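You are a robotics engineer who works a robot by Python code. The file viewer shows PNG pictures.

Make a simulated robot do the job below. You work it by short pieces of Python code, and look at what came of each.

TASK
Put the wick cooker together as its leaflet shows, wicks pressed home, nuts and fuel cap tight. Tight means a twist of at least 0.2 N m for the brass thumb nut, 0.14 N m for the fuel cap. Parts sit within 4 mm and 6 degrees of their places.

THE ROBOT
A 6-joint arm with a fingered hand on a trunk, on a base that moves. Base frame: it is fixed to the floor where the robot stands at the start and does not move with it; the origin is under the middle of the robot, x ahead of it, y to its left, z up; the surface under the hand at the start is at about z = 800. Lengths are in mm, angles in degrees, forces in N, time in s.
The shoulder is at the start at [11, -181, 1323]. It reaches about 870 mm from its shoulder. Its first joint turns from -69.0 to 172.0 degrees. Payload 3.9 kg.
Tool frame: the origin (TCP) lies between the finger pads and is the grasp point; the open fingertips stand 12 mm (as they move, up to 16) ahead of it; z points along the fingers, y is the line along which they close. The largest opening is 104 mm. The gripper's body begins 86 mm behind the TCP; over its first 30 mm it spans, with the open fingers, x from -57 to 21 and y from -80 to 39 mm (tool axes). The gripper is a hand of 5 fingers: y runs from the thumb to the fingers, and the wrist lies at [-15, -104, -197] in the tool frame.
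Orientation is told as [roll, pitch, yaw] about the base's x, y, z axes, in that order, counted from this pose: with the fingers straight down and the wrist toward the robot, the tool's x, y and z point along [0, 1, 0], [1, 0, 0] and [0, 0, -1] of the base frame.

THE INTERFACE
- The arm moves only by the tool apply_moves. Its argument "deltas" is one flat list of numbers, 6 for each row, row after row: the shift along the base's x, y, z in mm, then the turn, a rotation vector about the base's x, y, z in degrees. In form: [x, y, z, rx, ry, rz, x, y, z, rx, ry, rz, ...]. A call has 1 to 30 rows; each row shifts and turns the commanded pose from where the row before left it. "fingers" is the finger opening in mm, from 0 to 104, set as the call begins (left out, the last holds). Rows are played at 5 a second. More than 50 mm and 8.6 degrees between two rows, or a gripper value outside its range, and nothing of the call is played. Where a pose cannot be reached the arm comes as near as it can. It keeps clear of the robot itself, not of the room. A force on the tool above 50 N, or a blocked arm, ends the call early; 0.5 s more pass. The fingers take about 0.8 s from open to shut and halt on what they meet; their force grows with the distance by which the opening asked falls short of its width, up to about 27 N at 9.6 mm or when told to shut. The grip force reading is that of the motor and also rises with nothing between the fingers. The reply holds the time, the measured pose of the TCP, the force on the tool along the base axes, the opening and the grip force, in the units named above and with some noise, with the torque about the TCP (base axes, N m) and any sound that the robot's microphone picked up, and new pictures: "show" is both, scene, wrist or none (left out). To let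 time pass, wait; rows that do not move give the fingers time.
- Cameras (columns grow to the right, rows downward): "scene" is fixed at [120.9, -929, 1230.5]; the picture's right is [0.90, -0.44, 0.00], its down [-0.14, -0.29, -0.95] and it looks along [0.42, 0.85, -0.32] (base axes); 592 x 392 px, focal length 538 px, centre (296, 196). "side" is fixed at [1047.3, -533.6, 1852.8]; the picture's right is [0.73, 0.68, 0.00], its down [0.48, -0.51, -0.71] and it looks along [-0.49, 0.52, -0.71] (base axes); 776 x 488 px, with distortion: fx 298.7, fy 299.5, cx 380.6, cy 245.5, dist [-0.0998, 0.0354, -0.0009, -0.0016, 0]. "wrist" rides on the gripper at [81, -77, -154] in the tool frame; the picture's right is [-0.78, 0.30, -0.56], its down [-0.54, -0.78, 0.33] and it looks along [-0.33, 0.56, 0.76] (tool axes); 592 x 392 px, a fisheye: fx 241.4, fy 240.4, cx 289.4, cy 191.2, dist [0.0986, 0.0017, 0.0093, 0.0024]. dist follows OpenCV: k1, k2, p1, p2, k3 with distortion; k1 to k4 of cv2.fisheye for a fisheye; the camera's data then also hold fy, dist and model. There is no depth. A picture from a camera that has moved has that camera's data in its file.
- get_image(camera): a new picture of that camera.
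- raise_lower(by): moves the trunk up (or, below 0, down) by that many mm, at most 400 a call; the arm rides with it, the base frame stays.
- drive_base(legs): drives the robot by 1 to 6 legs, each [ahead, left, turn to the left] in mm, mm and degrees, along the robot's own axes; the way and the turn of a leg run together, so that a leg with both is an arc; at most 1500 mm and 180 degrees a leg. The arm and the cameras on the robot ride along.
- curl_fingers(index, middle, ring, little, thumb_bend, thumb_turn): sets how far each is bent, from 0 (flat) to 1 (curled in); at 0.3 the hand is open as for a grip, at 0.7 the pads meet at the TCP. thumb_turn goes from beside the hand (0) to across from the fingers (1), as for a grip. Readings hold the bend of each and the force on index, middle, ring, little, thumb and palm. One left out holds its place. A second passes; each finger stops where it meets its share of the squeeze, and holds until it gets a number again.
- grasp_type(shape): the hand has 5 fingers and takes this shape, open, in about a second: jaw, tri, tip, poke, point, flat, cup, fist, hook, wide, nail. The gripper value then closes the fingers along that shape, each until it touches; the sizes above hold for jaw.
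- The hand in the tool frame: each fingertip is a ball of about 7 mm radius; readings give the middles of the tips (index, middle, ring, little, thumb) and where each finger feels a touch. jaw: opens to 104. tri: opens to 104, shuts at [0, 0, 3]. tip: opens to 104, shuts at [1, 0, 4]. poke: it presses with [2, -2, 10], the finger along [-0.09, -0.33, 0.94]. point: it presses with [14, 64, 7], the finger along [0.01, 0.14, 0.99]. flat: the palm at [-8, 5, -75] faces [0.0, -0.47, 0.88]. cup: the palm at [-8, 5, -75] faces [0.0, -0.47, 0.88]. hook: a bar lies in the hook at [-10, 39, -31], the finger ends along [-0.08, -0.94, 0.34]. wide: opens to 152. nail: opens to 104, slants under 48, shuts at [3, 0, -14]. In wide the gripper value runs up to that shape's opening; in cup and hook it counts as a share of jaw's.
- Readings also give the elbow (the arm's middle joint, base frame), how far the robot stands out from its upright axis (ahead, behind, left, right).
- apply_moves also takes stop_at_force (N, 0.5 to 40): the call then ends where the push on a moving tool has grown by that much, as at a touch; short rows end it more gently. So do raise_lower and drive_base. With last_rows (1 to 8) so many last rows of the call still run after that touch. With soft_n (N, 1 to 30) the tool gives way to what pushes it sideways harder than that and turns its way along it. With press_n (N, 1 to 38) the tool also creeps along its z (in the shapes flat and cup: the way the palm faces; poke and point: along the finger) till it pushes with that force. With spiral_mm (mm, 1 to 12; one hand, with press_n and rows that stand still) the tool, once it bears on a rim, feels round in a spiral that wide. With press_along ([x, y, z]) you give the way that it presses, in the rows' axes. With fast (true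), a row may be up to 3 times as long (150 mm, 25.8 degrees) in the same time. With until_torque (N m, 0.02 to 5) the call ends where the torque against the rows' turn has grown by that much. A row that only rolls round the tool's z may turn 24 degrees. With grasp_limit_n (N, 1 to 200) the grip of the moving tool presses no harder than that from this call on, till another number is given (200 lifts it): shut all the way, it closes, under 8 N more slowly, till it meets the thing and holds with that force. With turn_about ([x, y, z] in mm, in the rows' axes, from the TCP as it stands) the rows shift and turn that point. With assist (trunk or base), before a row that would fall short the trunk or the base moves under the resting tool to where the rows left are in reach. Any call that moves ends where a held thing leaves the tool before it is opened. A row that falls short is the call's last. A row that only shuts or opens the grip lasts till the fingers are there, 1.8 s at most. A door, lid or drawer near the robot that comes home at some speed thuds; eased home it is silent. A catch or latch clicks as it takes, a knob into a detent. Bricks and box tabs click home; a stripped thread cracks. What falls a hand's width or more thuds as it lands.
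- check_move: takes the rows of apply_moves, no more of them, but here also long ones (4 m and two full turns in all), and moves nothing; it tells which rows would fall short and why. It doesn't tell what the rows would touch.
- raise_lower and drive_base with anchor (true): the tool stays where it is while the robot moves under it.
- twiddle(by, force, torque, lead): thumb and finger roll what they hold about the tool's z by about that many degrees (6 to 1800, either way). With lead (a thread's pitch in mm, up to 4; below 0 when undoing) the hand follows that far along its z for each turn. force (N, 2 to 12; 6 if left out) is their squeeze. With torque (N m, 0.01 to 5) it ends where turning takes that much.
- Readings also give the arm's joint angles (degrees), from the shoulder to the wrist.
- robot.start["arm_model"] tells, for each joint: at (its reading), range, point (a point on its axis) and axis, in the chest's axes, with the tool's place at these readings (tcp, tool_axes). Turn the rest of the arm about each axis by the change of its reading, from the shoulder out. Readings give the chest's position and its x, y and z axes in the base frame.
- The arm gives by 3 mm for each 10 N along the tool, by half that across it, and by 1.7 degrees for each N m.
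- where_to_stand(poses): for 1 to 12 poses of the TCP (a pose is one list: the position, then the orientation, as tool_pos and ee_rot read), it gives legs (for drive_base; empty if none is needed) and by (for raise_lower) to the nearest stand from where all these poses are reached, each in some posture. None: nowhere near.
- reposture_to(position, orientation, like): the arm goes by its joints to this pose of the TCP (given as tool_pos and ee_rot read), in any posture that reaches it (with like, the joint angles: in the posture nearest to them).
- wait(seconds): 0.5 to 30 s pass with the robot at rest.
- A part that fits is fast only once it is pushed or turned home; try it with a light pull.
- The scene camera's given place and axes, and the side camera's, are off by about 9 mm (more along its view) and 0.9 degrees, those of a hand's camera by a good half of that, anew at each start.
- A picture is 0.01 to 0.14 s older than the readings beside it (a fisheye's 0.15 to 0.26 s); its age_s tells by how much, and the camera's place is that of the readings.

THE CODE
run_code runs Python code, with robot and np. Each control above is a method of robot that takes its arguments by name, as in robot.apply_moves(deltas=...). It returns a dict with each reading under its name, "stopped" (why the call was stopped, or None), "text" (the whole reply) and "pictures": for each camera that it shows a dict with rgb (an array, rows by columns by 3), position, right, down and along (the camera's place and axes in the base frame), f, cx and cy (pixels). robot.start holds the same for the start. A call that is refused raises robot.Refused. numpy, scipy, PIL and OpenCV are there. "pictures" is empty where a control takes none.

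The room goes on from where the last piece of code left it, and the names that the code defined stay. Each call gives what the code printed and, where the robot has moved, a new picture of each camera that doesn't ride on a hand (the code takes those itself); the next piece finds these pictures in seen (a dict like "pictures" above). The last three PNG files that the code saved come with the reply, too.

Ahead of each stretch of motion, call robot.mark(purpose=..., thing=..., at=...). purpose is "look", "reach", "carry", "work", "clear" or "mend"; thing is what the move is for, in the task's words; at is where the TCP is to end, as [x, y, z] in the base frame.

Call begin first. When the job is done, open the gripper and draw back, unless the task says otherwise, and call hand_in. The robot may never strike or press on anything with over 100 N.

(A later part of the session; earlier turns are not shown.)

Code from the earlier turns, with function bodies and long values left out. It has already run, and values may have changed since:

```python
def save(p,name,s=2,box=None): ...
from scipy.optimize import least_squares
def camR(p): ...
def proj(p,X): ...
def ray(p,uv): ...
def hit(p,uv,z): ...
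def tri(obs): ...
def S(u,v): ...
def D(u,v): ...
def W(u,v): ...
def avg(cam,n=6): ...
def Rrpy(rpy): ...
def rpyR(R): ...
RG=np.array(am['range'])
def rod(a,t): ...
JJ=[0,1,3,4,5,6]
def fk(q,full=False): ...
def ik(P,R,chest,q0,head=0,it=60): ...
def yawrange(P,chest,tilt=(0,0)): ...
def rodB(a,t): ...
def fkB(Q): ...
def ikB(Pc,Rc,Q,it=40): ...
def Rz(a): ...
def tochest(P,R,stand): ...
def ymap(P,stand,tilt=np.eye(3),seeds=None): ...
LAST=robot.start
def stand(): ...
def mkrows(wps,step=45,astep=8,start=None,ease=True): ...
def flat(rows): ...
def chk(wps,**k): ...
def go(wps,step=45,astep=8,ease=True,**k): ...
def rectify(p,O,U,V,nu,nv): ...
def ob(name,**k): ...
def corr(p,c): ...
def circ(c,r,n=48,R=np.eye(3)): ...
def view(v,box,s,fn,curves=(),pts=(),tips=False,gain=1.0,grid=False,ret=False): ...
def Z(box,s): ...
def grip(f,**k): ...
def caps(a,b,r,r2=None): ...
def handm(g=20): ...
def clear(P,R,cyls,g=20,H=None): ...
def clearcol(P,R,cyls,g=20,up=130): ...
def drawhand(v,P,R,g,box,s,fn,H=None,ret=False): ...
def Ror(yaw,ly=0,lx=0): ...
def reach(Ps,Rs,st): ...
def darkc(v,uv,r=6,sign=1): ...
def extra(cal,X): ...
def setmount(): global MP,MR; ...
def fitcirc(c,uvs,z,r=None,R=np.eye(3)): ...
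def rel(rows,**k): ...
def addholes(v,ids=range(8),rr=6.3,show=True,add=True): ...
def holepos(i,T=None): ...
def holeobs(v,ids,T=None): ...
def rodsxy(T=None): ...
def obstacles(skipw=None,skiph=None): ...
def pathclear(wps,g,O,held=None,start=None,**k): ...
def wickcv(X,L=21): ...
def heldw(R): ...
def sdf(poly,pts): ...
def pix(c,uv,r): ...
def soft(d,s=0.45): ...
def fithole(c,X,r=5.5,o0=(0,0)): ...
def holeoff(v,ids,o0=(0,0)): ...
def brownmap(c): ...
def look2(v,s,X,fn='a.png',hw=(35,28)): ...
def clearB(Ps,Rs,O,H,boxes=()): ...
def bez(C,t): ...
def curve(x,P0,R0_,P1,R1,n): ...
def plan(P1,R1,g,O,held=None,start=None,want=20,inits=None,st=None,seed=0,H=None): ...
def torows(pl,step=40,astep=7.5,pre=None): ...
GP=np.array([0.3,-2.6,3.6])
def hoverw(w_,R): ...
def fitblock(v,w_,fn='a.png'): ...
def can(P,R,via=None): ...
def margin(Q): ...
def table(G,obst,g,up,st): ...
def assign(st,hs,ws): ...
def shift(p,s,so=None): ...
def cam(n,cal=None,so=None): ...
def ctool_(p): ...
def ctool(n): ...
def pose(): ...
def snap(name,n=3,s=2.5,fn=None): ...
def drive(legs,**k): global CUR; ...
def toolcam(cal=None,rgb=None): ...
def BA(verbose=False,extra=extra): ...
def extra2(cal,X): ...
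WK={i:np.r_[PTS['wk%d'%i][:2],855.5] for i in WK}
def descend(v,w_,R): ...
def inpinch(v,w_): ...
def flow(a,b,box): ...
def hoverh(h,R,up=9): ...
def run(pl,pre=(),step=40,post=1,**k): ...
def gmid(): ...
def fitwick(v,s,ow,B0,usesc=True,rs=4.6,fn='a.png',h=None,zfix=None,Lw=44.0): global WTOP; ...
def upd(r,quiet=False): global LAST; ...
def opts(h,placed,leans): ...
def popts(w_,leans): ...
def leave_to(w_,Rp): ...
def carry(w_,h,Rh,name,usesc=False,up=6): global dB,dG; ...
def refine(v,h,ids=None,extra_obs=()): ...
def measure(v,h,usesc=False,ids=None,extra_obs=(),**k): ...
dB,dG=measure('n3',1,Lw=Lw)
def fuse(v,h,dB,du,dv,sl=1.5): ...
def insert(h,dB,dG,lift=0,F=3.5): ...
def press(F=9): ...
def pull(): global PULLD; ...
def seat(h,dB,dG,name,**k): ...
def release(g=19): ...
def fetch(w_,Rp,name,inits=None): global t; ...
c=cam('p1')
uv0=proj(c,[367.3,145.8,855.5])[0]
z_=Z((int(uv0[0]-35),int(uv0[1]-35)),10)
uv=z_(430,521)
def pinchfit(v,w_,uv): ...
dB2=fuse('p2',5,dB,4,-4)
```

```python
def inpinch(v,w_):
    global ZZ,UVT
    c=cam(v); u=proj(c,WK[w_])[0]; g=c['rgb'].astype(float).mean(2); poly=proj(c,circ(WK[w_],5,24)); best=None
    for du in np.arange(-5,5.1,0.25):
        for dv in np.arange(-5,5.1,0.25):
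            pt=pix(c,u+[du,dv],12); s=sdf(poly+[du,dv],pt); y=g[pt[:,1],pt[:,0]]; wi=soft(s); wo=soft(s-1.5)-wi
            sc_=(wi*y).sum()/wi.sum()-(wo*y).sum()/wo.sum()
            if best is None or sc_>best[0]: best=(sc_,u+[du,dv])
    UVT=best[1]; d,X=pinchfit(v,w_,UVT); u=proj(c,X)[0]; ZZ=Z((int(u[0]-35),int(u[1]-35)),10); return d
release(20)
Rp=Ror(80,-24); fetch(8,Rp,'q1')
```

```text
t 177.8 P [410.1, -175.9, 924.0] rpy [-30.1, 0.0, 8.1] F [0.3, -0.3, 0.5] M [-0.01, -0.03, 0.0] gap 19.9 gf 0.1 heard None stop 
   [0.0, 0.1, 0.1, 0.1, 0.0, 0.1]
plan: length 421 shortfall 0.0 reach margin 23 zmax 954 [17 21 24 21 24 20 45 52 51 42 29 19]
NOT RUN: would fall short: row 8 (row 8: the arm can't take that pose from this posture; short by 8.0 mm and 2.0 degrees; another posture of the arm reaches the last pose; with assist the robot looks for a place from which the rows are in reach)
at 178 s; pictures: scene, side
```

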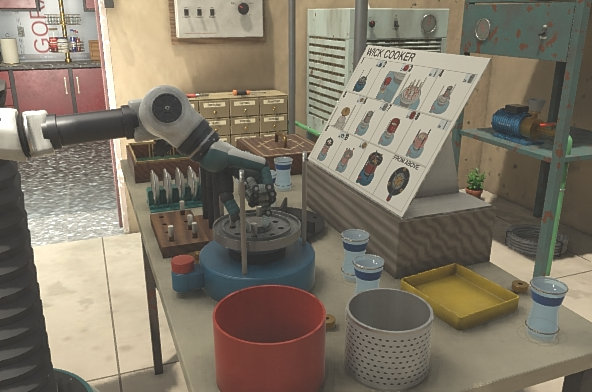

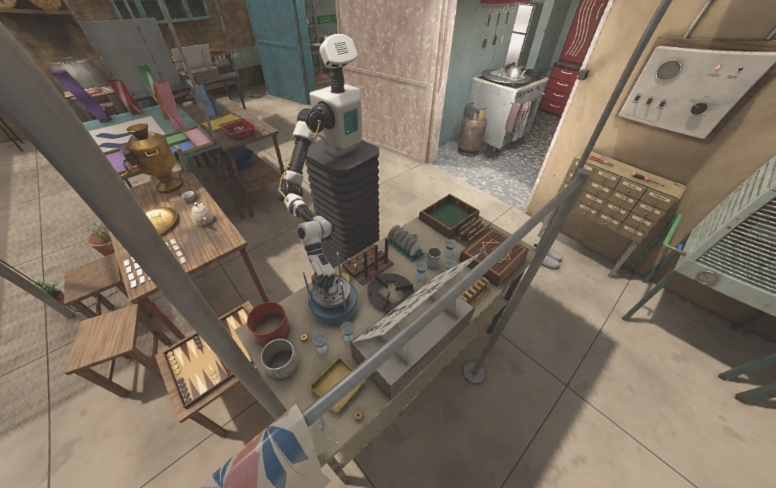

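```python
P,R=pose(); tgt=hoverw(8,Rp); pl=plan(tgt,Rp,22,obstacles(),start=(P+[0,0,22],R))
print(reach(pl['Ps'][::16],pl['Rs'][::16],stand())[1].round()); print(pl['Ps'][::16]); print(LAST['joint angles'])
for stp,ast in((40,7.5),(32,6),(28,5.5)):
    rows=[[0,0,8,0,0,0],[0,0,14,0,0,0]]+list(torows(pl,stp,ast))+[[0,0,-12,0,0,0],[0,0,-10,0,0,0],[0,0,-4,0,0,0],[0]*6]
    print(len(rows),robot.check_move(deltas=flat(rows[:30]))['text'].split('\n')[0])
```

```text
plan: length 421 shortfall 0.0 reach margin 23 zmax 954 [17 21 24 21 24 20 45 52 51 42 29 19]
[[ 11.  44.   0.  82.  25. -53. -19.]
 [  6.  48.   0.  88.  28. -53. -16.]
 [ -2.  54.   0.  94.  34. -48. -15.]
 [-13.  62.   0.  99.  40. -39. -14.]
 [-24.  71.   0. 103.  44. -29. -12.]
 [-33.  78.   0. 106.  45. -19. -11.]
 [-32.  76.   0. 111.  54. -22. -26.]
 [-23.  67.   0. 114.  63. -34. -44.]
 [-15.  55.   0. 116.  64. -48. -55.]
 [ -8.  43.   0. 115.  61. -61. -63.]
 [ -2.  33.   0. 114.  58. -71. -70.]
 [  2.  25.   0. 111.  54. -77. -75.]
 [  5.  20.   0. 107.  51. -79. -79.]]
[[ 410.1 -175.9  946. ]
 [ 397.  -167.9  953.9]
 [ 376.2 -158.2  952.5]
 [ 354.7 -142.3  946.8]
 [ 336.8 -118.1  939.8]
 [ 325.1  -85.3  933.2]
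 [ 320.2  -45.2  927.5]
 [ 321.9   -0.4  922.6]
 [ 328.8   46.1  917.5]
 [ 339.2   90.5  911.5]
 [ 351.4  129.3  903.9]
 [ 363.9  159.1  894.6]
 [ 376.   177.4  884.3]]
[10.0, 42.3, 0.0, 82.2, 22.9, -50.9, -18.0]
19 would fall short: row 8 (row 8: the arm can't take that pose from this posture; short by 8.0 mm and 2.0 degrees; another posture of the arm reaches the last pose; with assist the robot looks for a place from which the rows are in reach)
22 would fall short: row 10 (row 10: the arm can't take that pose from this posture; short by 27.0 mm and 5.0 degrees; another posture of the arm reaches the last pose; with assist the robot looks for a place from which the rows are in reach)
24 would fall short: row 11 (row 11: the arm can't take that pose from this posture; short by 25.0 mm and 4.0 degrees; another posture of the arm reaches the last pose; with assist the robot looks for a place from which the rows are in reach)
at 178 s; pictures: scene, side
```

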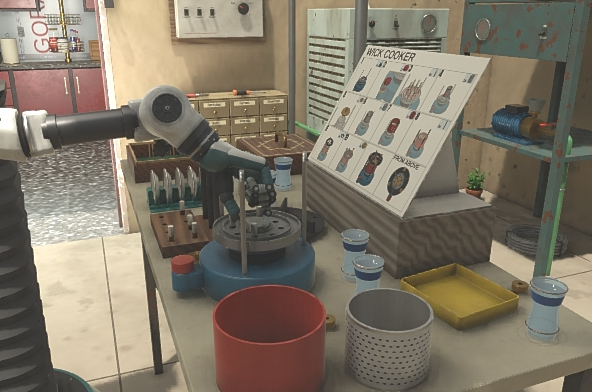

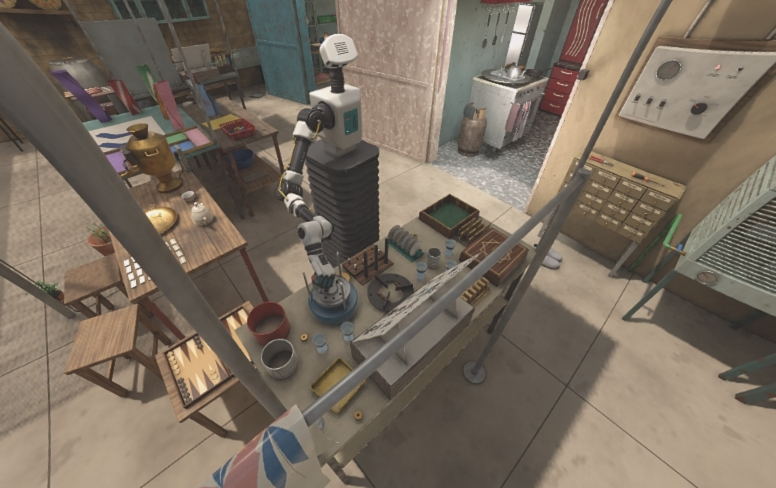

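```python
def margin(Q): return np.min([np.minimum(Q-RG[:,0],RG[:,1]-Q)[:,JJ].min(1),Q[:,1]+0.3*np.maximum(Q[:,0],0)+2.5,72-Q[:,1]],0)
WR=np.array([-15,-104,-197.])
def plan(P1,R1,g,O,held=None,start=None,want=20,inits=None,st=None,seed=0,H=None,rt=(.3,.7),its=500):
    P0,R0_=start or pose(); P1=np.array(P1,float); st=st or stand()
    H=handm(g)[::4] if H is None else H
    if held is not None: H=np.r_[H,held]
    e=clearB(np.array([P0,P1]),np.array([R0_,R1]),O,H); rng=np.random.default_rng(seed); out=[]
    ylim=min((P0+R0_@WR)[1],(P1+R1@WR)[1],st[1]-480)-12
    def cost(x,full=False):
        Ps,Rs=curve(x,P0,R0_,P1,R1,36); c=clearB(Ps,Rs,O,H)
        d0=np.linalg.norm(Ps-P0,axis=1); d1=np.linalg.norm(Ps-P1,axis=1)
        need=np.minimum(want,np.minimum(e[0]+0.3*d0,e[1]+0.3*d1))
        L=np.linalg.norm(np.diff(Ps,axis=0),axis=1).sum(); v=np.maximum(need-c,0)
        if full: return L,v.max(),c,Ps,Rs
        return L+12*v.sum()+10*v.max()+0.05*np.linalg.norm(np.diff(Ps,3,axis=0),axis=1).sum()*36+60*((x[12]-rt[0])**2+(x[13]-rt[1])**2)+0.5*np.maximum(ylim-(Ps+Rs@WR)[:,1],0).sum()
    if inits is None:
        zt=max(P0[2],P1[2]); inits=[([P0[0]-30,P0[1]*.6+P1[1]*.4,zt+30],[300,P1[1]*.8+P0[1]*.2,zt+30]),([*(P0[:2]*.7+P1[:2]*.3),1110],[*(P0[:2]*.3+P1[:2]*.7),1110]),([280,P0[1],zt+30],[P1[0]-30,P0[1]*.4+P1[1]*.6,zt+30])]
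    for a,b in inits:
        x=np.r_[0,0,40,a,b,0,0,40,rt]; sc_=np.r_[[10,10,25],[30]*6,[10,10,25],.12,.12]; cx=cost(x); s=1.
        for it in range(its):
            y=x+s*sc_*rng.normal(size=14)*(rng.random(14)<0.4); cy=cost(y)
            if cy<cx: x,cx=y,cy; s=min(s*1.25,1.5)
            else: s=max(s*0.97,0.12)
        L,v,c,Ps,Rs=cost(x,True); m=reach(Ps,Rs,st)[0].min(); out.append((cx+(1000 if m<2 else 0),x,L,v,m,c))
    cx,x,L,v,m,c=min(out,key=lambda o:o[0]); Ps,Rs=curve(x,P0,R0_,P1,R1,200)
    print('plan: length %.0f shortfall %.1f reach margin %.0f zmax %.0f'%(L,v,m,Ps[:,2].max()),np.round(c[::3]).astype(int))
    return dict(Ps=Ps,Rs=Rs,ok=(v<4 and m>=2))
fetch(8,Rp,'q1')
```

```text
plan: length 479 shortfall 0.0 reach margin 20 zmax 1051 [17 49 39 22 24 42 55 40 33 41 32 20]
t 182.3 P [379.6, 182.4, 854.8] rpy [-24.0, 0.1, 79.9] F [0.3, 0.2, 0.2] M [-0.03, 0.02, -0.03] gap 19.9 gf 0.1 heard None stop 
  top [384.7 178.  858.2] vs map [ 2.8 -0.6  2.7] in tool [-3.7 -4.   3.4] move [ 3.2 -2.   1.8] in pinch axes [ 3.5 -1.4]
   [0.2, 17.6, 4.1] [0.2, -17.7, 2.9]
at 182 s; pictures: scene, side, a.png
```

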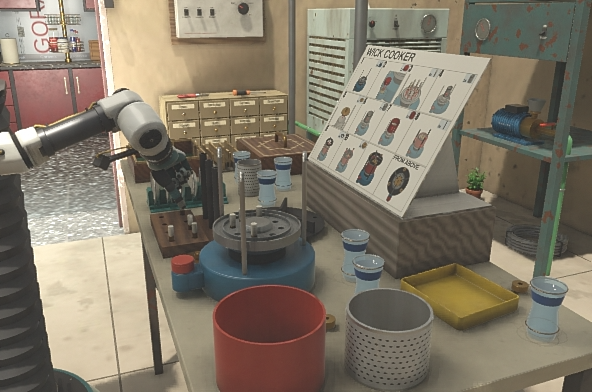

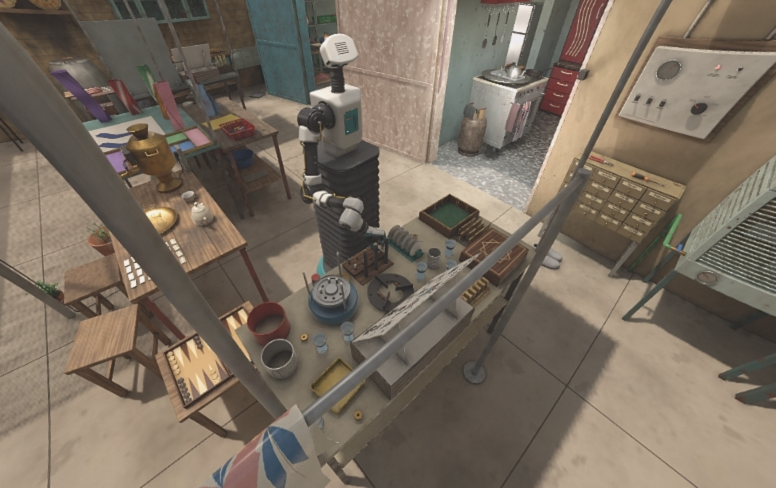

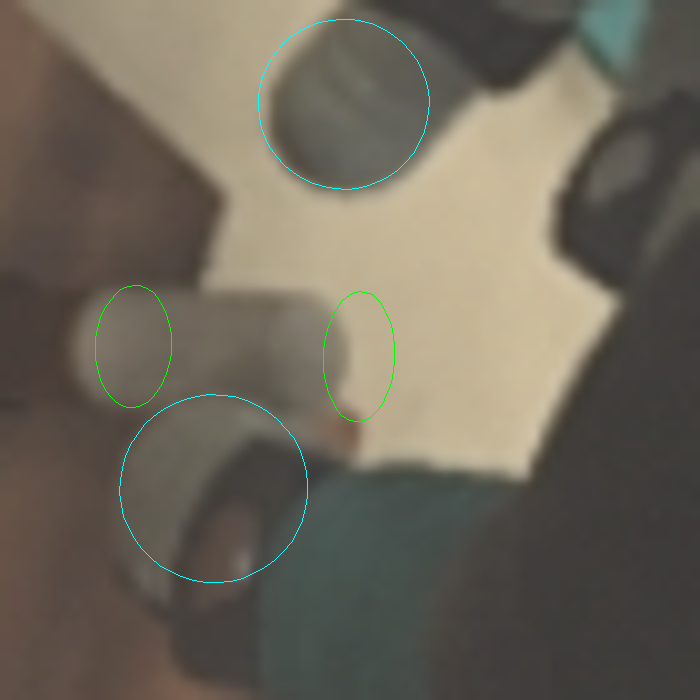

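```python
d,X=pinchfit('q1',8,ZZ(310,358))
```

```text
top [382.2 177.1 855.4] vs map [ 0.4 -1.6 -0.1] in tool [-0.5 -5.4  5. ] move [ 0.8 -3.  -1. ] in pinch axes [ 1.3 -2.8]
at 182 s; pictures: a.png
```

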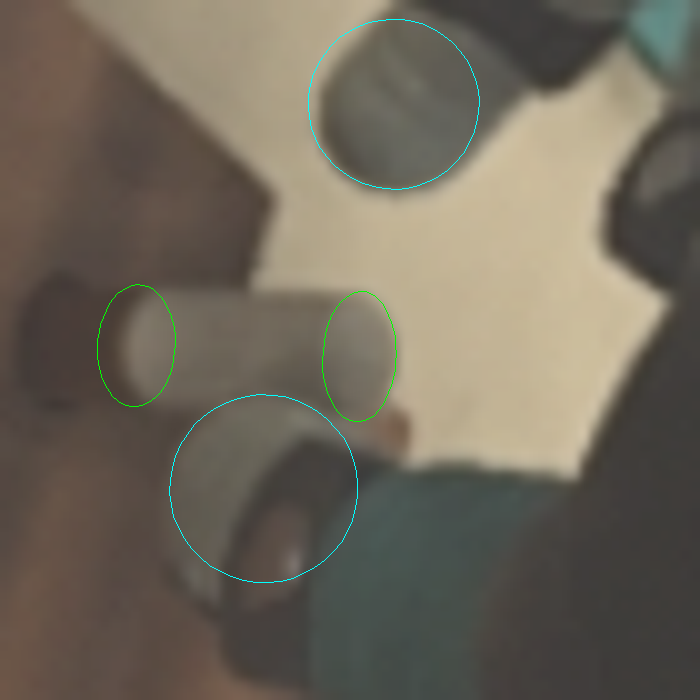

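```python
rel([list(d*0.9)])
Lw=carry(8,4,Ror(10,-24),'q2')
```

```text
t 182.8 P [381.2, 180.6, 852.6] rpy [-24.0, 0.1, 79.8] F [-0.5, 0.6, 0.5] M [-0.01, 0.01, -0.05] gap 19.9 gf 0.0 heard None stop 
t 184.3 P [381.2, 180.9, 852.8] rpy [-24.0, 0.1, 79.8] F [0.8, 1.6, 0.5] M [0.01, -0.03, 0.04] gap 5.8 gf 11.2 heard None stop 
   [3.3, 8.4, 3.8] [-0.1, -10.0, 2.9] [10.4, 0.1, 0.1, 0.1, 9.8, 0.0] [[2.1, 3.9, 4.0], None, None, None, [0.5, -5.7, 2.9]]
  Lw 42.59024600308089
plan: length 462 shortfall 0.0 reach margin 21 zmax 1047 [13 27 47 34 20 38 37 21 22 36 16  8]
t 188.1 P [390.5, -151.6, 953.5] rpy [-23.9, 0.2, 10.4] F [0.5, -0.7, 0.1] M [-0.03, 0.02, -0.01] gap 3.2 gf 10.9 heard None stop 
   [0.7, 7.5, 3.5] [-0.1, -10.0, 2.9] [10.4, 0.1, 0.1, 0.0, 10.5, 0.1]
   hole 0 [0.6 0.2] 0.07   hole 6 [0.5 0.4] 0.06
  pose fix [ 0.2  0.3 -0.7 -0.   0.   0.1] resid 0.3
  wick end [ 387.4 -153.9  907.7] in tool [17.4 -4.  42.1] len 42.6 off-centre [ 0.1 -0.6  0. ] rms 0.81
  wick end [ 387.4 -153.8  907.7] in tool [17.5 -4.  42.1] len 42.6 off-centre [ 0.2 -0.9  0. ] rms 0.8
  hole-end [ 0.7  1.3 -7. ] hole-grasp [ -2.1   0.7 -49.5]
at 188 s; pictures: scene, side, a.png
```

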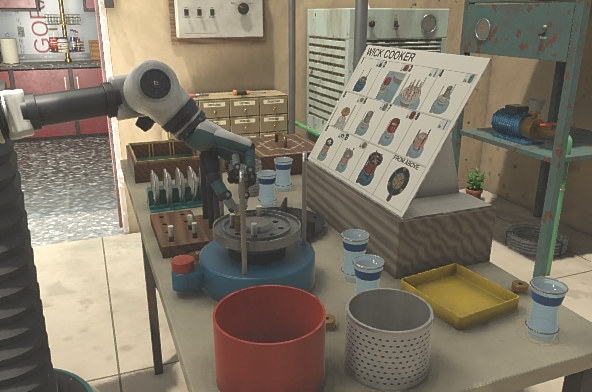

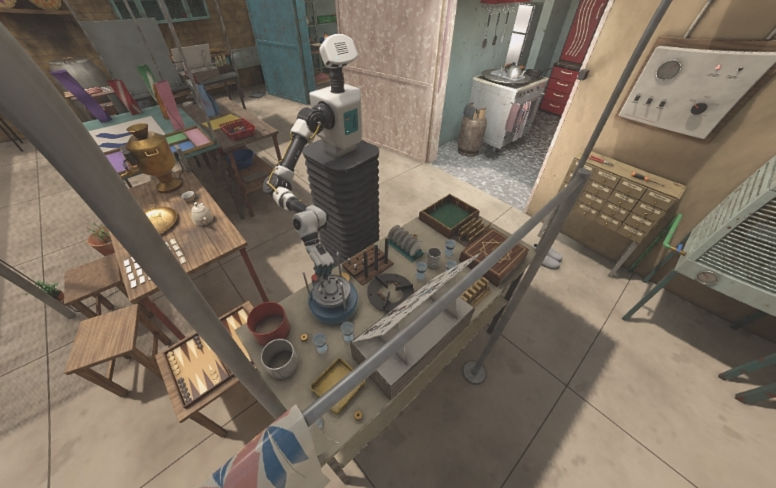

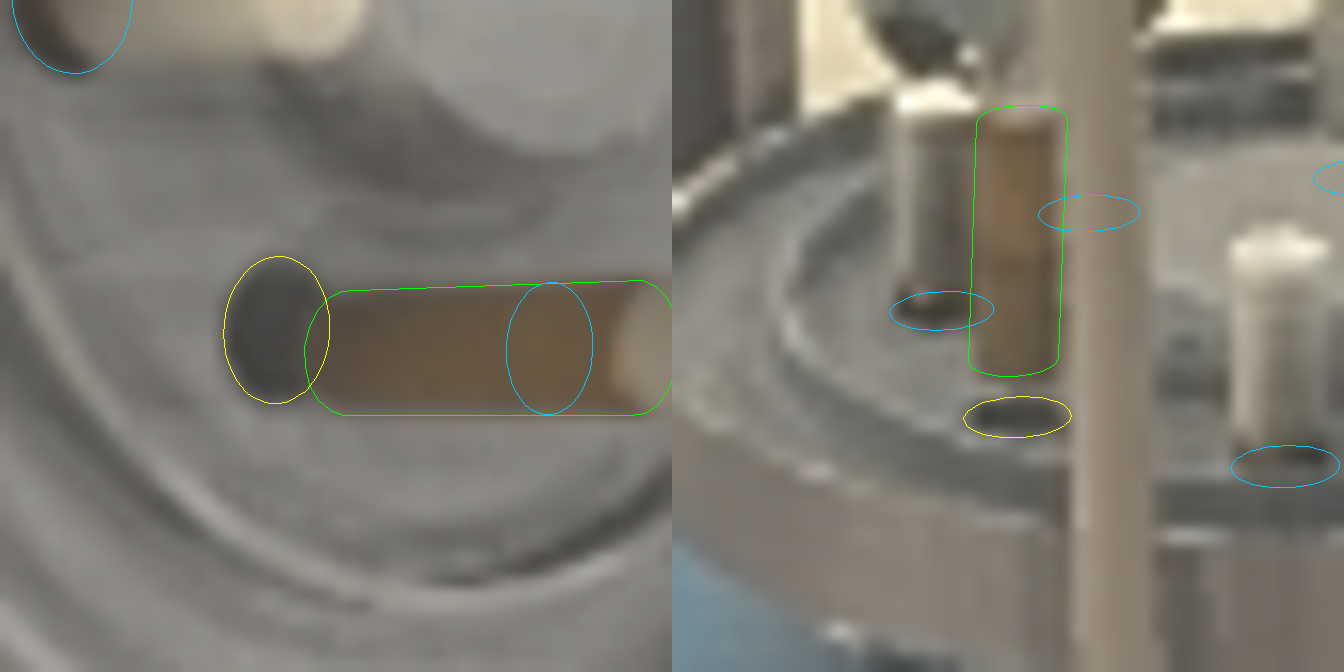

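```python
dB2=fuse('q2',4,dB,1,3)
ok=seat(4,dB2,dG-WTOP+[0.9,-0.3,0],'q3')
```

```text
fused hole-end [ 0.6  1.5 -6.8]
t 190.9 P [388.8, -152.2, 921.9] rpy [-23.9, 0.2, 10.4] F [0.2, -0.4, -1.6] M [0.01, 0.03, 0.01] gap 3.3 gf 10.8 heard snap stop stopped in row 11: the force on the tool changed by as much as was ask
  depth 24.8 [0.7, 7.5, 3.5] [0.9, -11.9, 2.8] [10.7, 0.1, 0.0, 0.0, 10.8, 0.0] [[1.1, 3.9, 3.9], None, None, None, [1.3, -7.1, 2.9]]
t 191.5 P [388.8, -152.3, 922.2] rpy [-23.9, 0.2, 10.4] F [0.3, -0.9, -2.1] M [-0.02, -0.02, 0.02] gap 3.3 gf 11.1 heard None stop 
  pull 1.2 mm: mean F [0.31, -1.03, -1.37] rose 0.3
SEATED
at 192 s; pictures: scene, side, a.png
```

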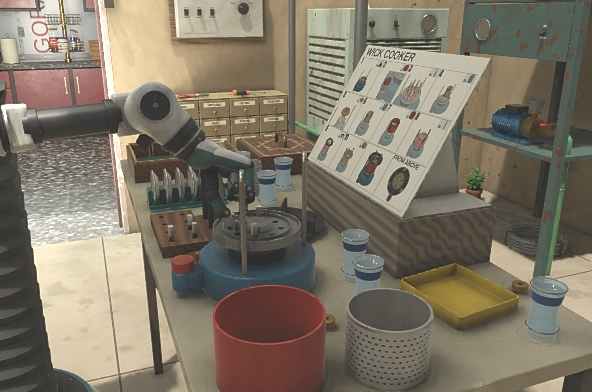

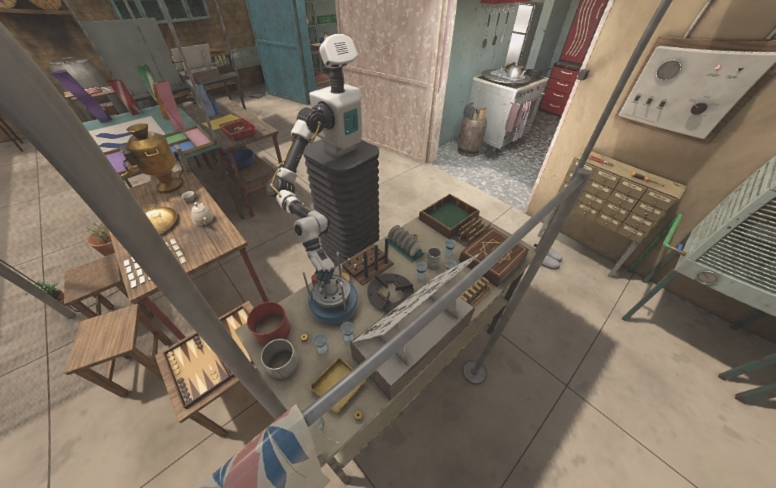

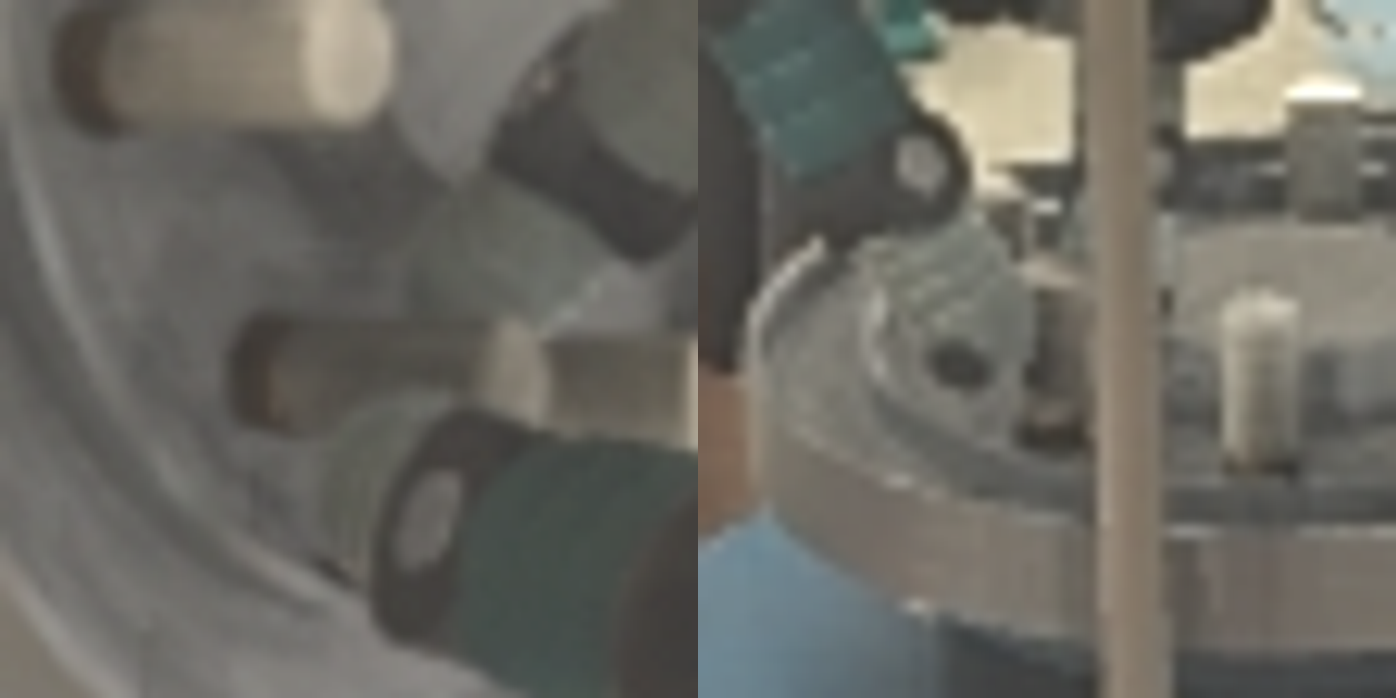

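```python
release(20)
Rp=Ror(-48,-10); fetch(1,Rp,'r1')
```

```text
t 192.4 P [389.9, -150.3, 923.0] rpy [-24.2, 0.1, 10.4] F [-0.2, 0.0, 0.7] M [-0.03, 0.01, -0.02] gap 22.1 gf 0.2 heard None stop 
   [0.9, 0.0, 0.0, 0.0, 0.0, 0.0]
plan: length 249 shortfall 0.0 reach margin 12 zmax 954 [16 20 21 21 21 21 22 24 31 42 33 22]
t 195.9 P [322.9, 43.2, 854.0] rpy [-9.7, -0.2, -48.3] F [-0.2, -0.1, 0.0] M [0.01, -0.03, 0.01] gap 20.5 gf 0.0 heard None stop 
  top [324.9  42.4 857.6] vs map [ 1.8 -3.4  2.1] in tool [0.8 1.9 1.4] move [ 3.6 -2.8  2.1] in pinch axes [-0.9  4.5]
   [0.2, 17.4, 4.6] [-0.1, -17.4, 4.1]
at 196 s; pictures: scene, side, a.png
```

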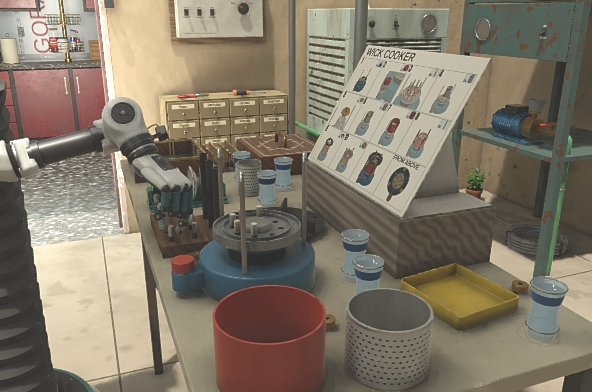

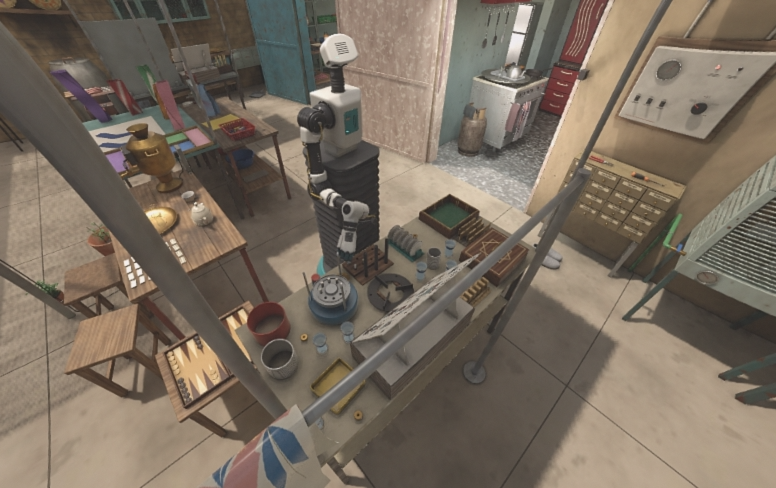

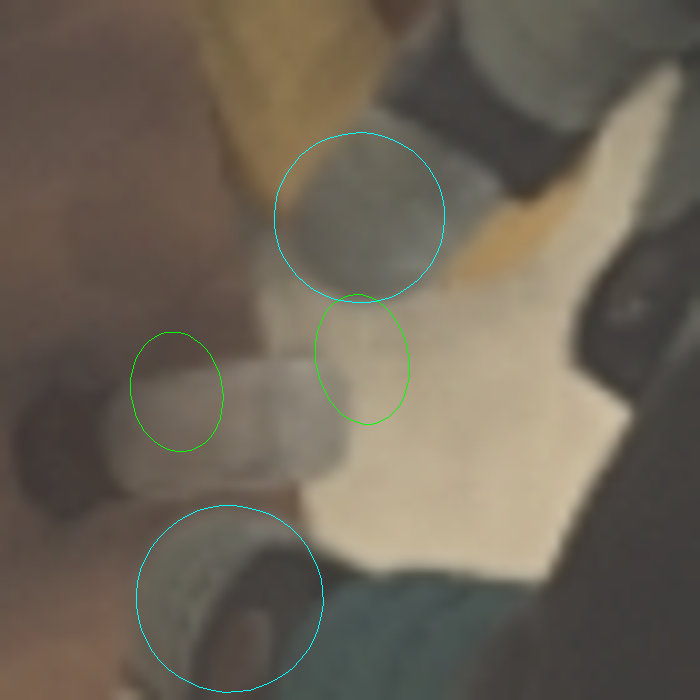

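```python
d,X=pinchfit('r1',1,ZZ(305,421))
```

```text
top [322.   47.2 854.7] vs map [-1.1  1.4 -0.8] in tool [ 2.3 -3.7  4.1] move [ 0.7  2.1 -0.8] in pinch axes [-1.9 -1.1]
at 196 s; pictures: a.png
```

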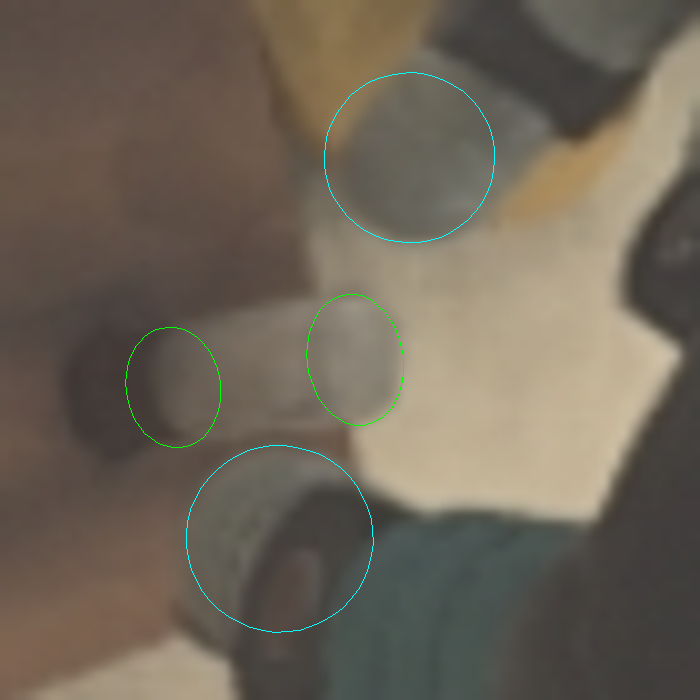

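```python
rel([[0.5,1.6,0]])
Lw=carry(1,6,Ror(-60,-10),'r2')
```

```text
t 196.5 P [324.2, 45.5, 853.7] rpy [-9.7, -0.2, -48.3] F [-0.2, 0.8, 0.6] M [0.0, 0.03, -0.01] gap 20.5 gf 0.0 heard None stop 
t 198.0 P [324.1, 45.6, 854.1] rpy [-9.7, -0.2, -48.3] F [0.2, -0.2, -0.8] M [0.02, -0.01, 0.0] gap 5.6 gf 7.3 heard None stop 
   [2.6, 8.7, 4.4] [-0.8, -9.6, 3.0] [9.1, 0.1, 0.0, 0.1, 9.0, 0.0] [[0.4, 4.8, 4.0], None, None, None, [-1.6, -4.5, 3.2]]
  Lw 43.79970907286997
plan: length 320 shortfall 0.0 reach margin 12 zmax 991 [32 35 46 39 26 20 24 23 25 21 18 10]
t 201.2 P [441.6, -181.8, 953.7] rpy [-9.9, 0.0, -59.7] F [-1.2, 0.1, 0.5] M [-0.02, 0.0, 0.01] gap 5.6 gf 4.9 heard None stop 
   [1.2, 10.3, 3.7] [1.3, -10.8, 3.7] [4.5, 0.0, 0.0, 0.1, 4.2, 0.0]
   hole 0 [-0.6  0.9] 0.09   hole 7 [-0.5  0.9] 0.05
  pose fix [ 0.4 -0.9  0.   0.  -0.   0.1] resid 0.2
  wick end [ 437.9 -183.6  906.5] in tool [ 4.3 -1.5 47.4] len 43.8 off-centre [-3.2 -1.9  0. ] rms 0.75
  wick end [ 438.  -183.8  906.5] in tool [ 4.3 -1.3 47.4] len 43.8 off-centre [-3.6 -2.1  0. ] rms 0.85
  hole-end [ 1.   3.6 -5.8] hole-grasp [ -3.4   2.2 -49.4]
at 201 s; pictures: scene, side, a.png
```

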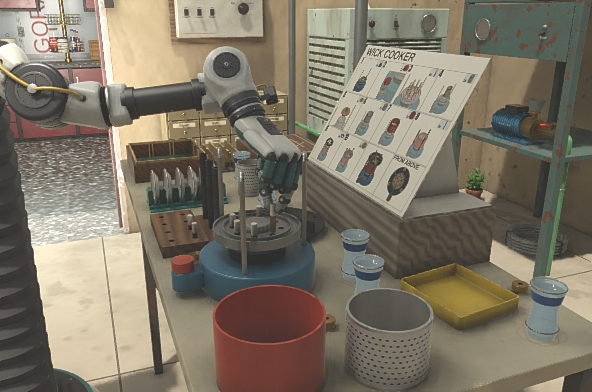

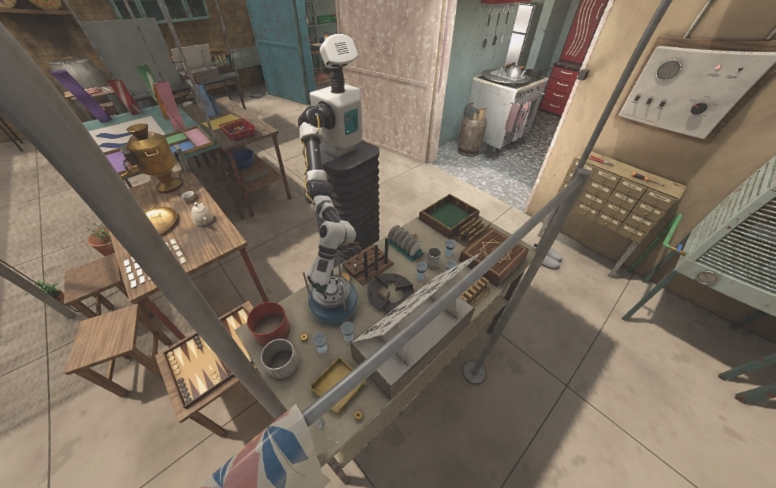

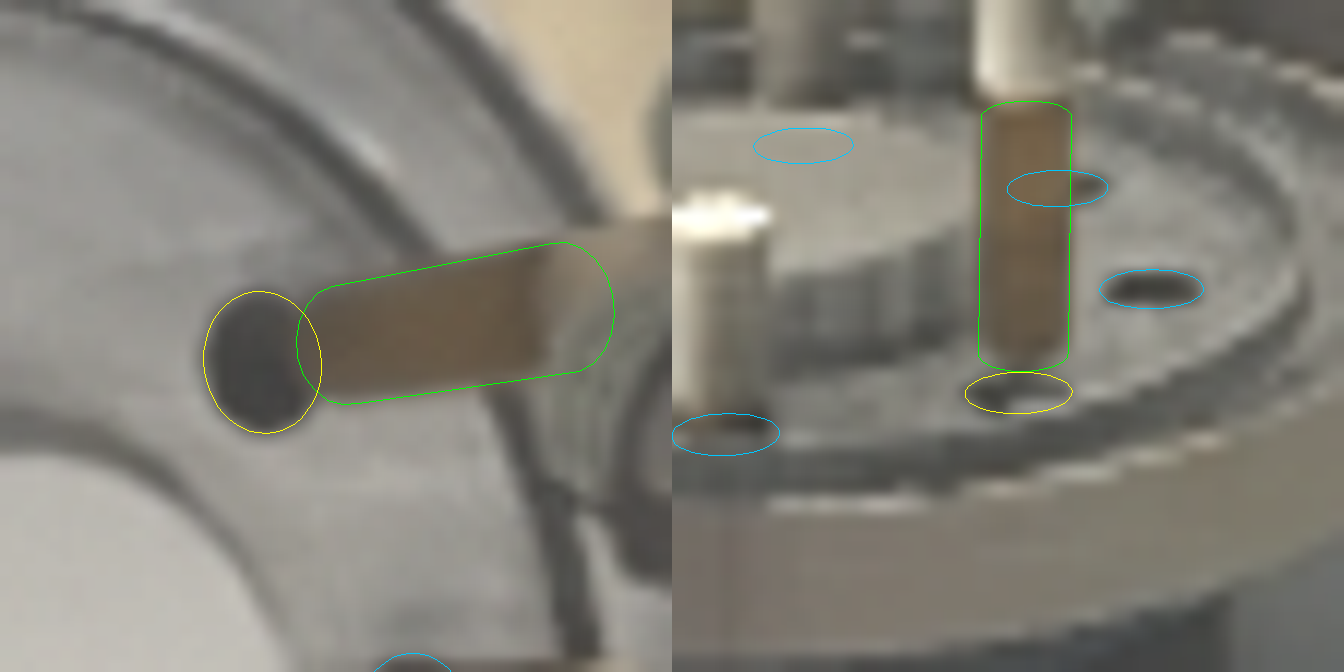

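```python
dB2=fuse('r2',6,dB,-1,-11)
ok=seat(6,dB2,dB2+0.6*(dG-WTOP-dB)*[1,1,0],'r3')
```

```text
fused hole-end [ 0.8  3.  -6.6]
t 204.1 P [443.1, -177.7, 923.0] rpy [-9.9, 0.0, -59.7] F [-0.6, 0.5, 2.0] M [-0.01, -0.04, -0.02] gap 4.5 gf 8.3 heard snap stop stopped in row 12: the force on the tool changed by as much as was ask
  depth 24.1 [0.6, 7.3, 3.9] [0.0, -11.1, 2.5] [6.7, 0.0, 0.1, 0.1, 7.5, 0.0] [[-1.3, 3.9, 4.2], None, None, None, [-2.6, -4.4, 3.5]]
t 204.9 P [441.8, -178.4, 922.2] rpy [-10.0, 0.0, -59.7] F [-0.7, 1.0, -1.2] M [-0.03, 0.01, 0.01] gap 3.6 gf 4.9 heard None stop 
  pull 2.3 mm: mean F [-0.32, 0.35, -0.95] rose -0.8
SEATED
at 205 s; pictures: scene, side, a.png
```

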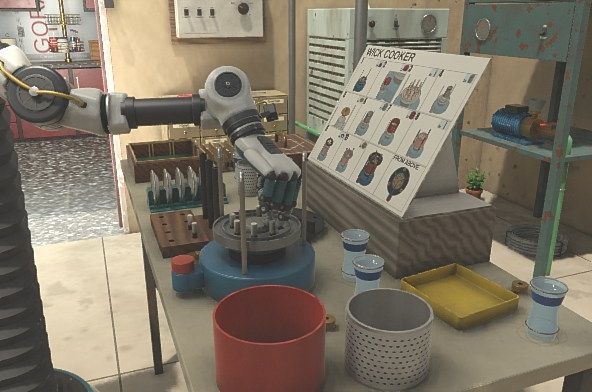

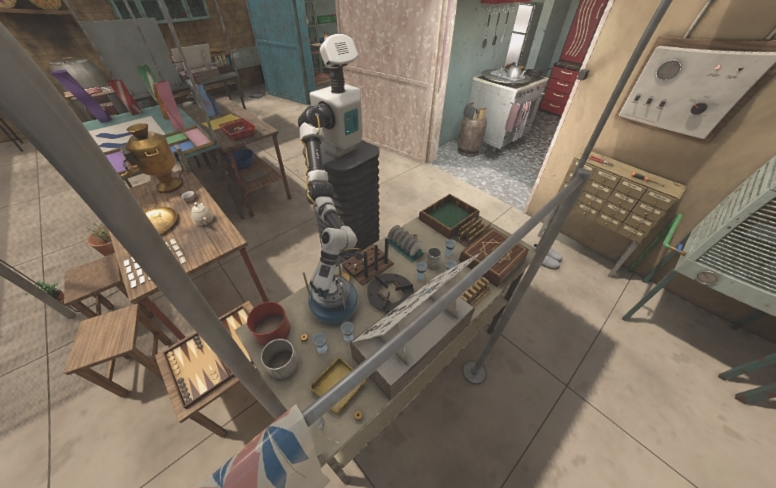

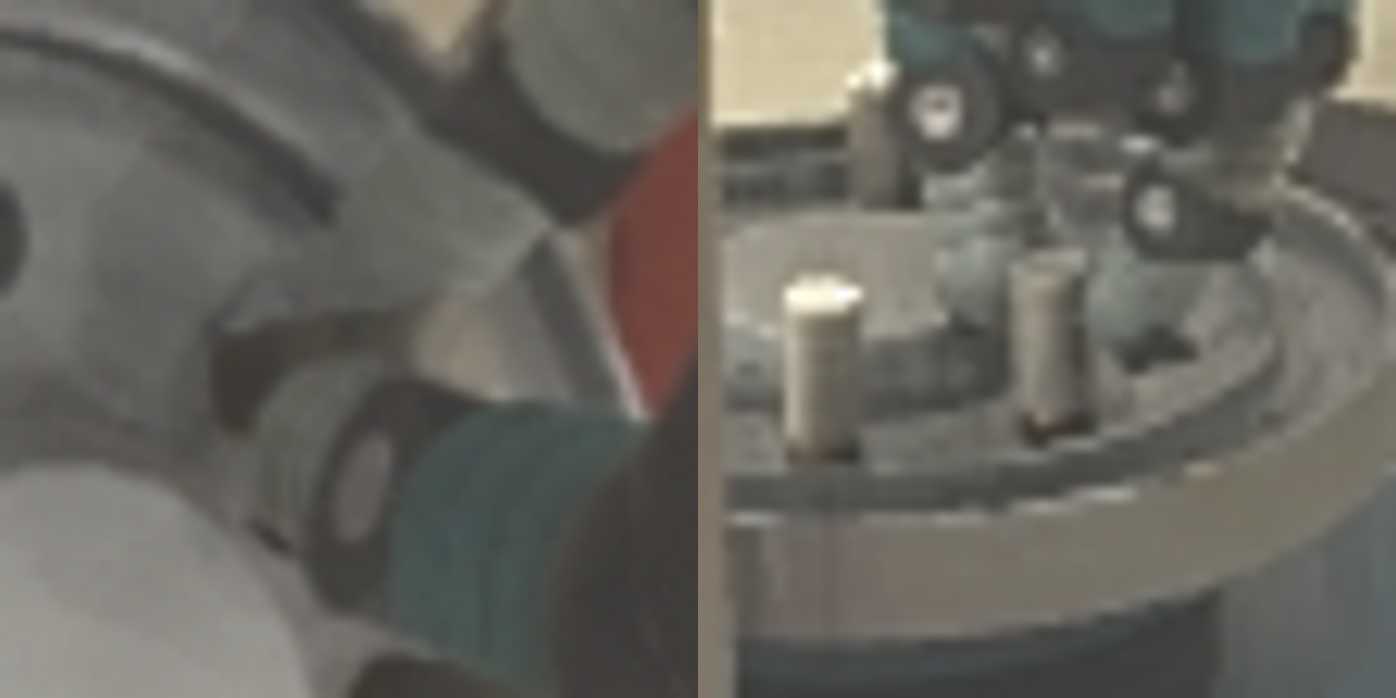

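```python
def fetch(w_,Rp,name,inits=None):
    global d
    P,R=pose(); tgt=hoverw(w_,Rp)
    pl=plan(tgt,Rp,22,obstacles(),start=(P+[0,0,22],R),inits=inits)
    if not pl['ok']: return None
    robot.mark(purpose='reach',thing='wick',at=[float(v) for v in tgt-[0,0,26]])
    rows=[[0,0,8,0,0,0],[0,0,14,0,0,0]]+list(torows(pl))+[[0,0,-13,0,0,0],[0,0,-10,0,0,0],[0,0,-3,0,0,0],[0]*6,[0]*6]
    assert len(rows)<=30,len(rows)
    tx=robot.check_move(deltas=flat(rows))['text'].split('\n')[0]
    if not tx.startswith('every row'): print('NOT RUN:',tx); return None
    r=rel(rows); snap(name); d=inpinch(name,w_); print('  ',LAST['fingertips'][0],LAST['fingertips'][4]); return r
release(20)
Rp=Ror(-95); fetch(6,Rp,'s1')
```

```text
t 205.7 P [443.2, -178.6, 922.6] rpy [-9.9, -0.1, -59.7] F [0.7, -1.0, 0.9] M [0.01, -0.03, -0.02] gap 15.8 gf 0.0 heard None stop 
   [0.1, 0.0, 0.0, 0.0, 1.7, 0.1]
plan: length 362 shortfall 0.0 reach margin 7 zmax 1011 [16 26 26 28 26 24 20 20 27 23 30 27]
t 209.4 P [370.9, 84.5, 853.0] rpy [-0.3, 0.6, -95.0] F [0.2, -0.6, 1.0] M [-0.01, 0.01, -0.02] gap 20.7 gf 0.1 heard None stop 
  top [372.3  88.6 855.4] vs map [-0.9  1.4 -0.1] in tool [ 0.4 -3.2  3.4] move [0.2 0.6 0.2] in pinch axes [-0.1 -0.6]
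   [0.1, 16.7, 4.4] [0.4, -18.8, 2.6]
at 209 s; pictures: scene, side, a.png
```

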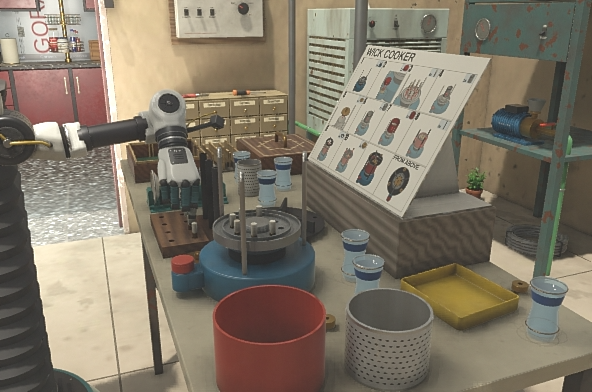

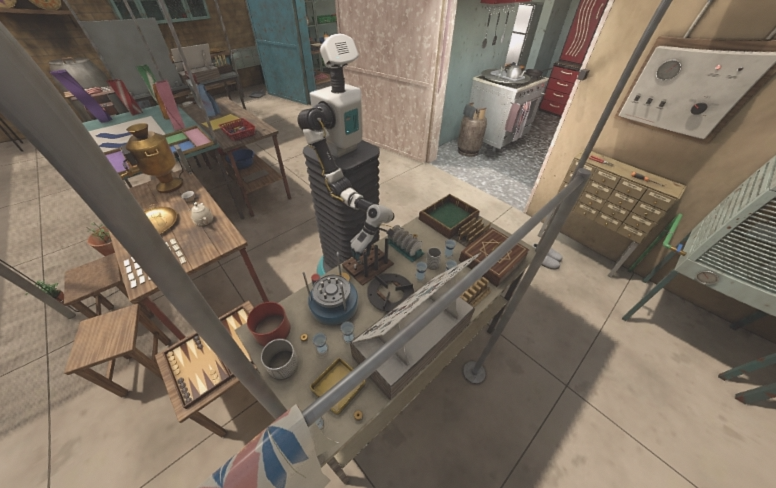

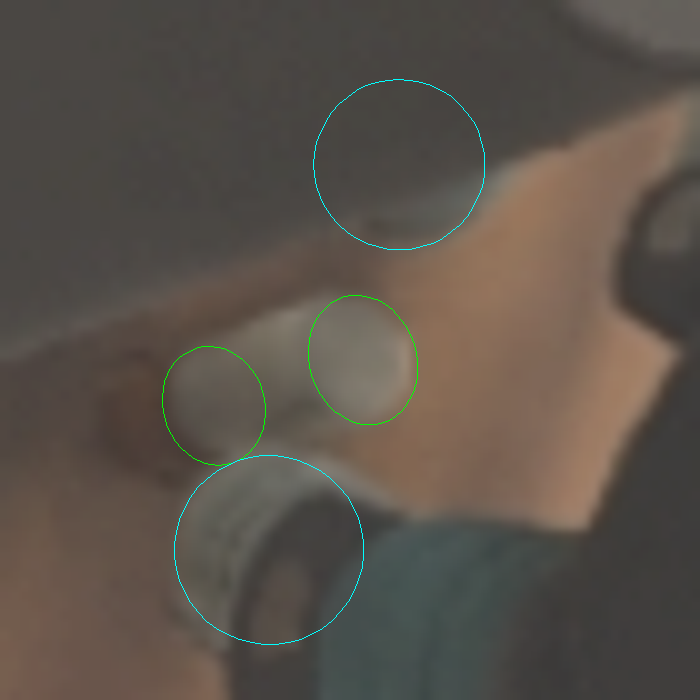

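```python
Lw=carry(6,0,Ror(-100),'s2')
```

```text
t 210.5 P [370.9, 84.4, 853.0] rpy [-0.3, 0.7, -95.0] F [0.2, -0.2, 0.5] M [-0.05, -0.01, 0.0] gap 6.6 gf 11.6 heard None stop 
   [2.2, 7.9, 3.5] [-0.3, -13.7, 2.5] [7.0, 0.0, 0.0, 0.0, 6.8, 0.0] [[1.7, 3.1, 3.7], None, None, None, [1.2, -7.0, 3.3]]
  Lw 43.53072051921333
plan: length 322 shortfall 0.0 reach margin 4 zmax 1012 [26 24 29 28 21 22 26 21 22 22 23 11]
t 213.6 P [466.6, -132.3, 954.4] rpy [0.0, -0.5, -100.0] F [-0.2, 0.3, 0.2] M [0.0, -0.01, 0.0] gap 4.6 gf 10.9 heard None stop 
   [3.1, 7.8, 4.8] [3.7, -12.0, 3.3] [9.9, 0.0, 0.1, 0.0, 10.4, 0.0]
   hole 7 [-0.3  1.9] 0.04
  pose fix [ 0.4 -1.8  0.4 -0.  -0.  -0.1] resid 0.2
  wick end [ 472.5 -130.   906.8] in tool [ 4.5 -4.5 47.5] len 43.5 off-centre [-0.3  0.1  0. ] rms 1.02
  wick end [ 472.6 -129.9  906.8] in tool [ 4.6 -4.6 47.5] len 43.5 off-centre [-0.5  0.1  0. ] rms 1.01
  hole-end [-5.9  0.6 -6.2] hole-grasp [ -4.2   2.5 -49.7]
at 214 s; pictures: scene, side, a.png
```

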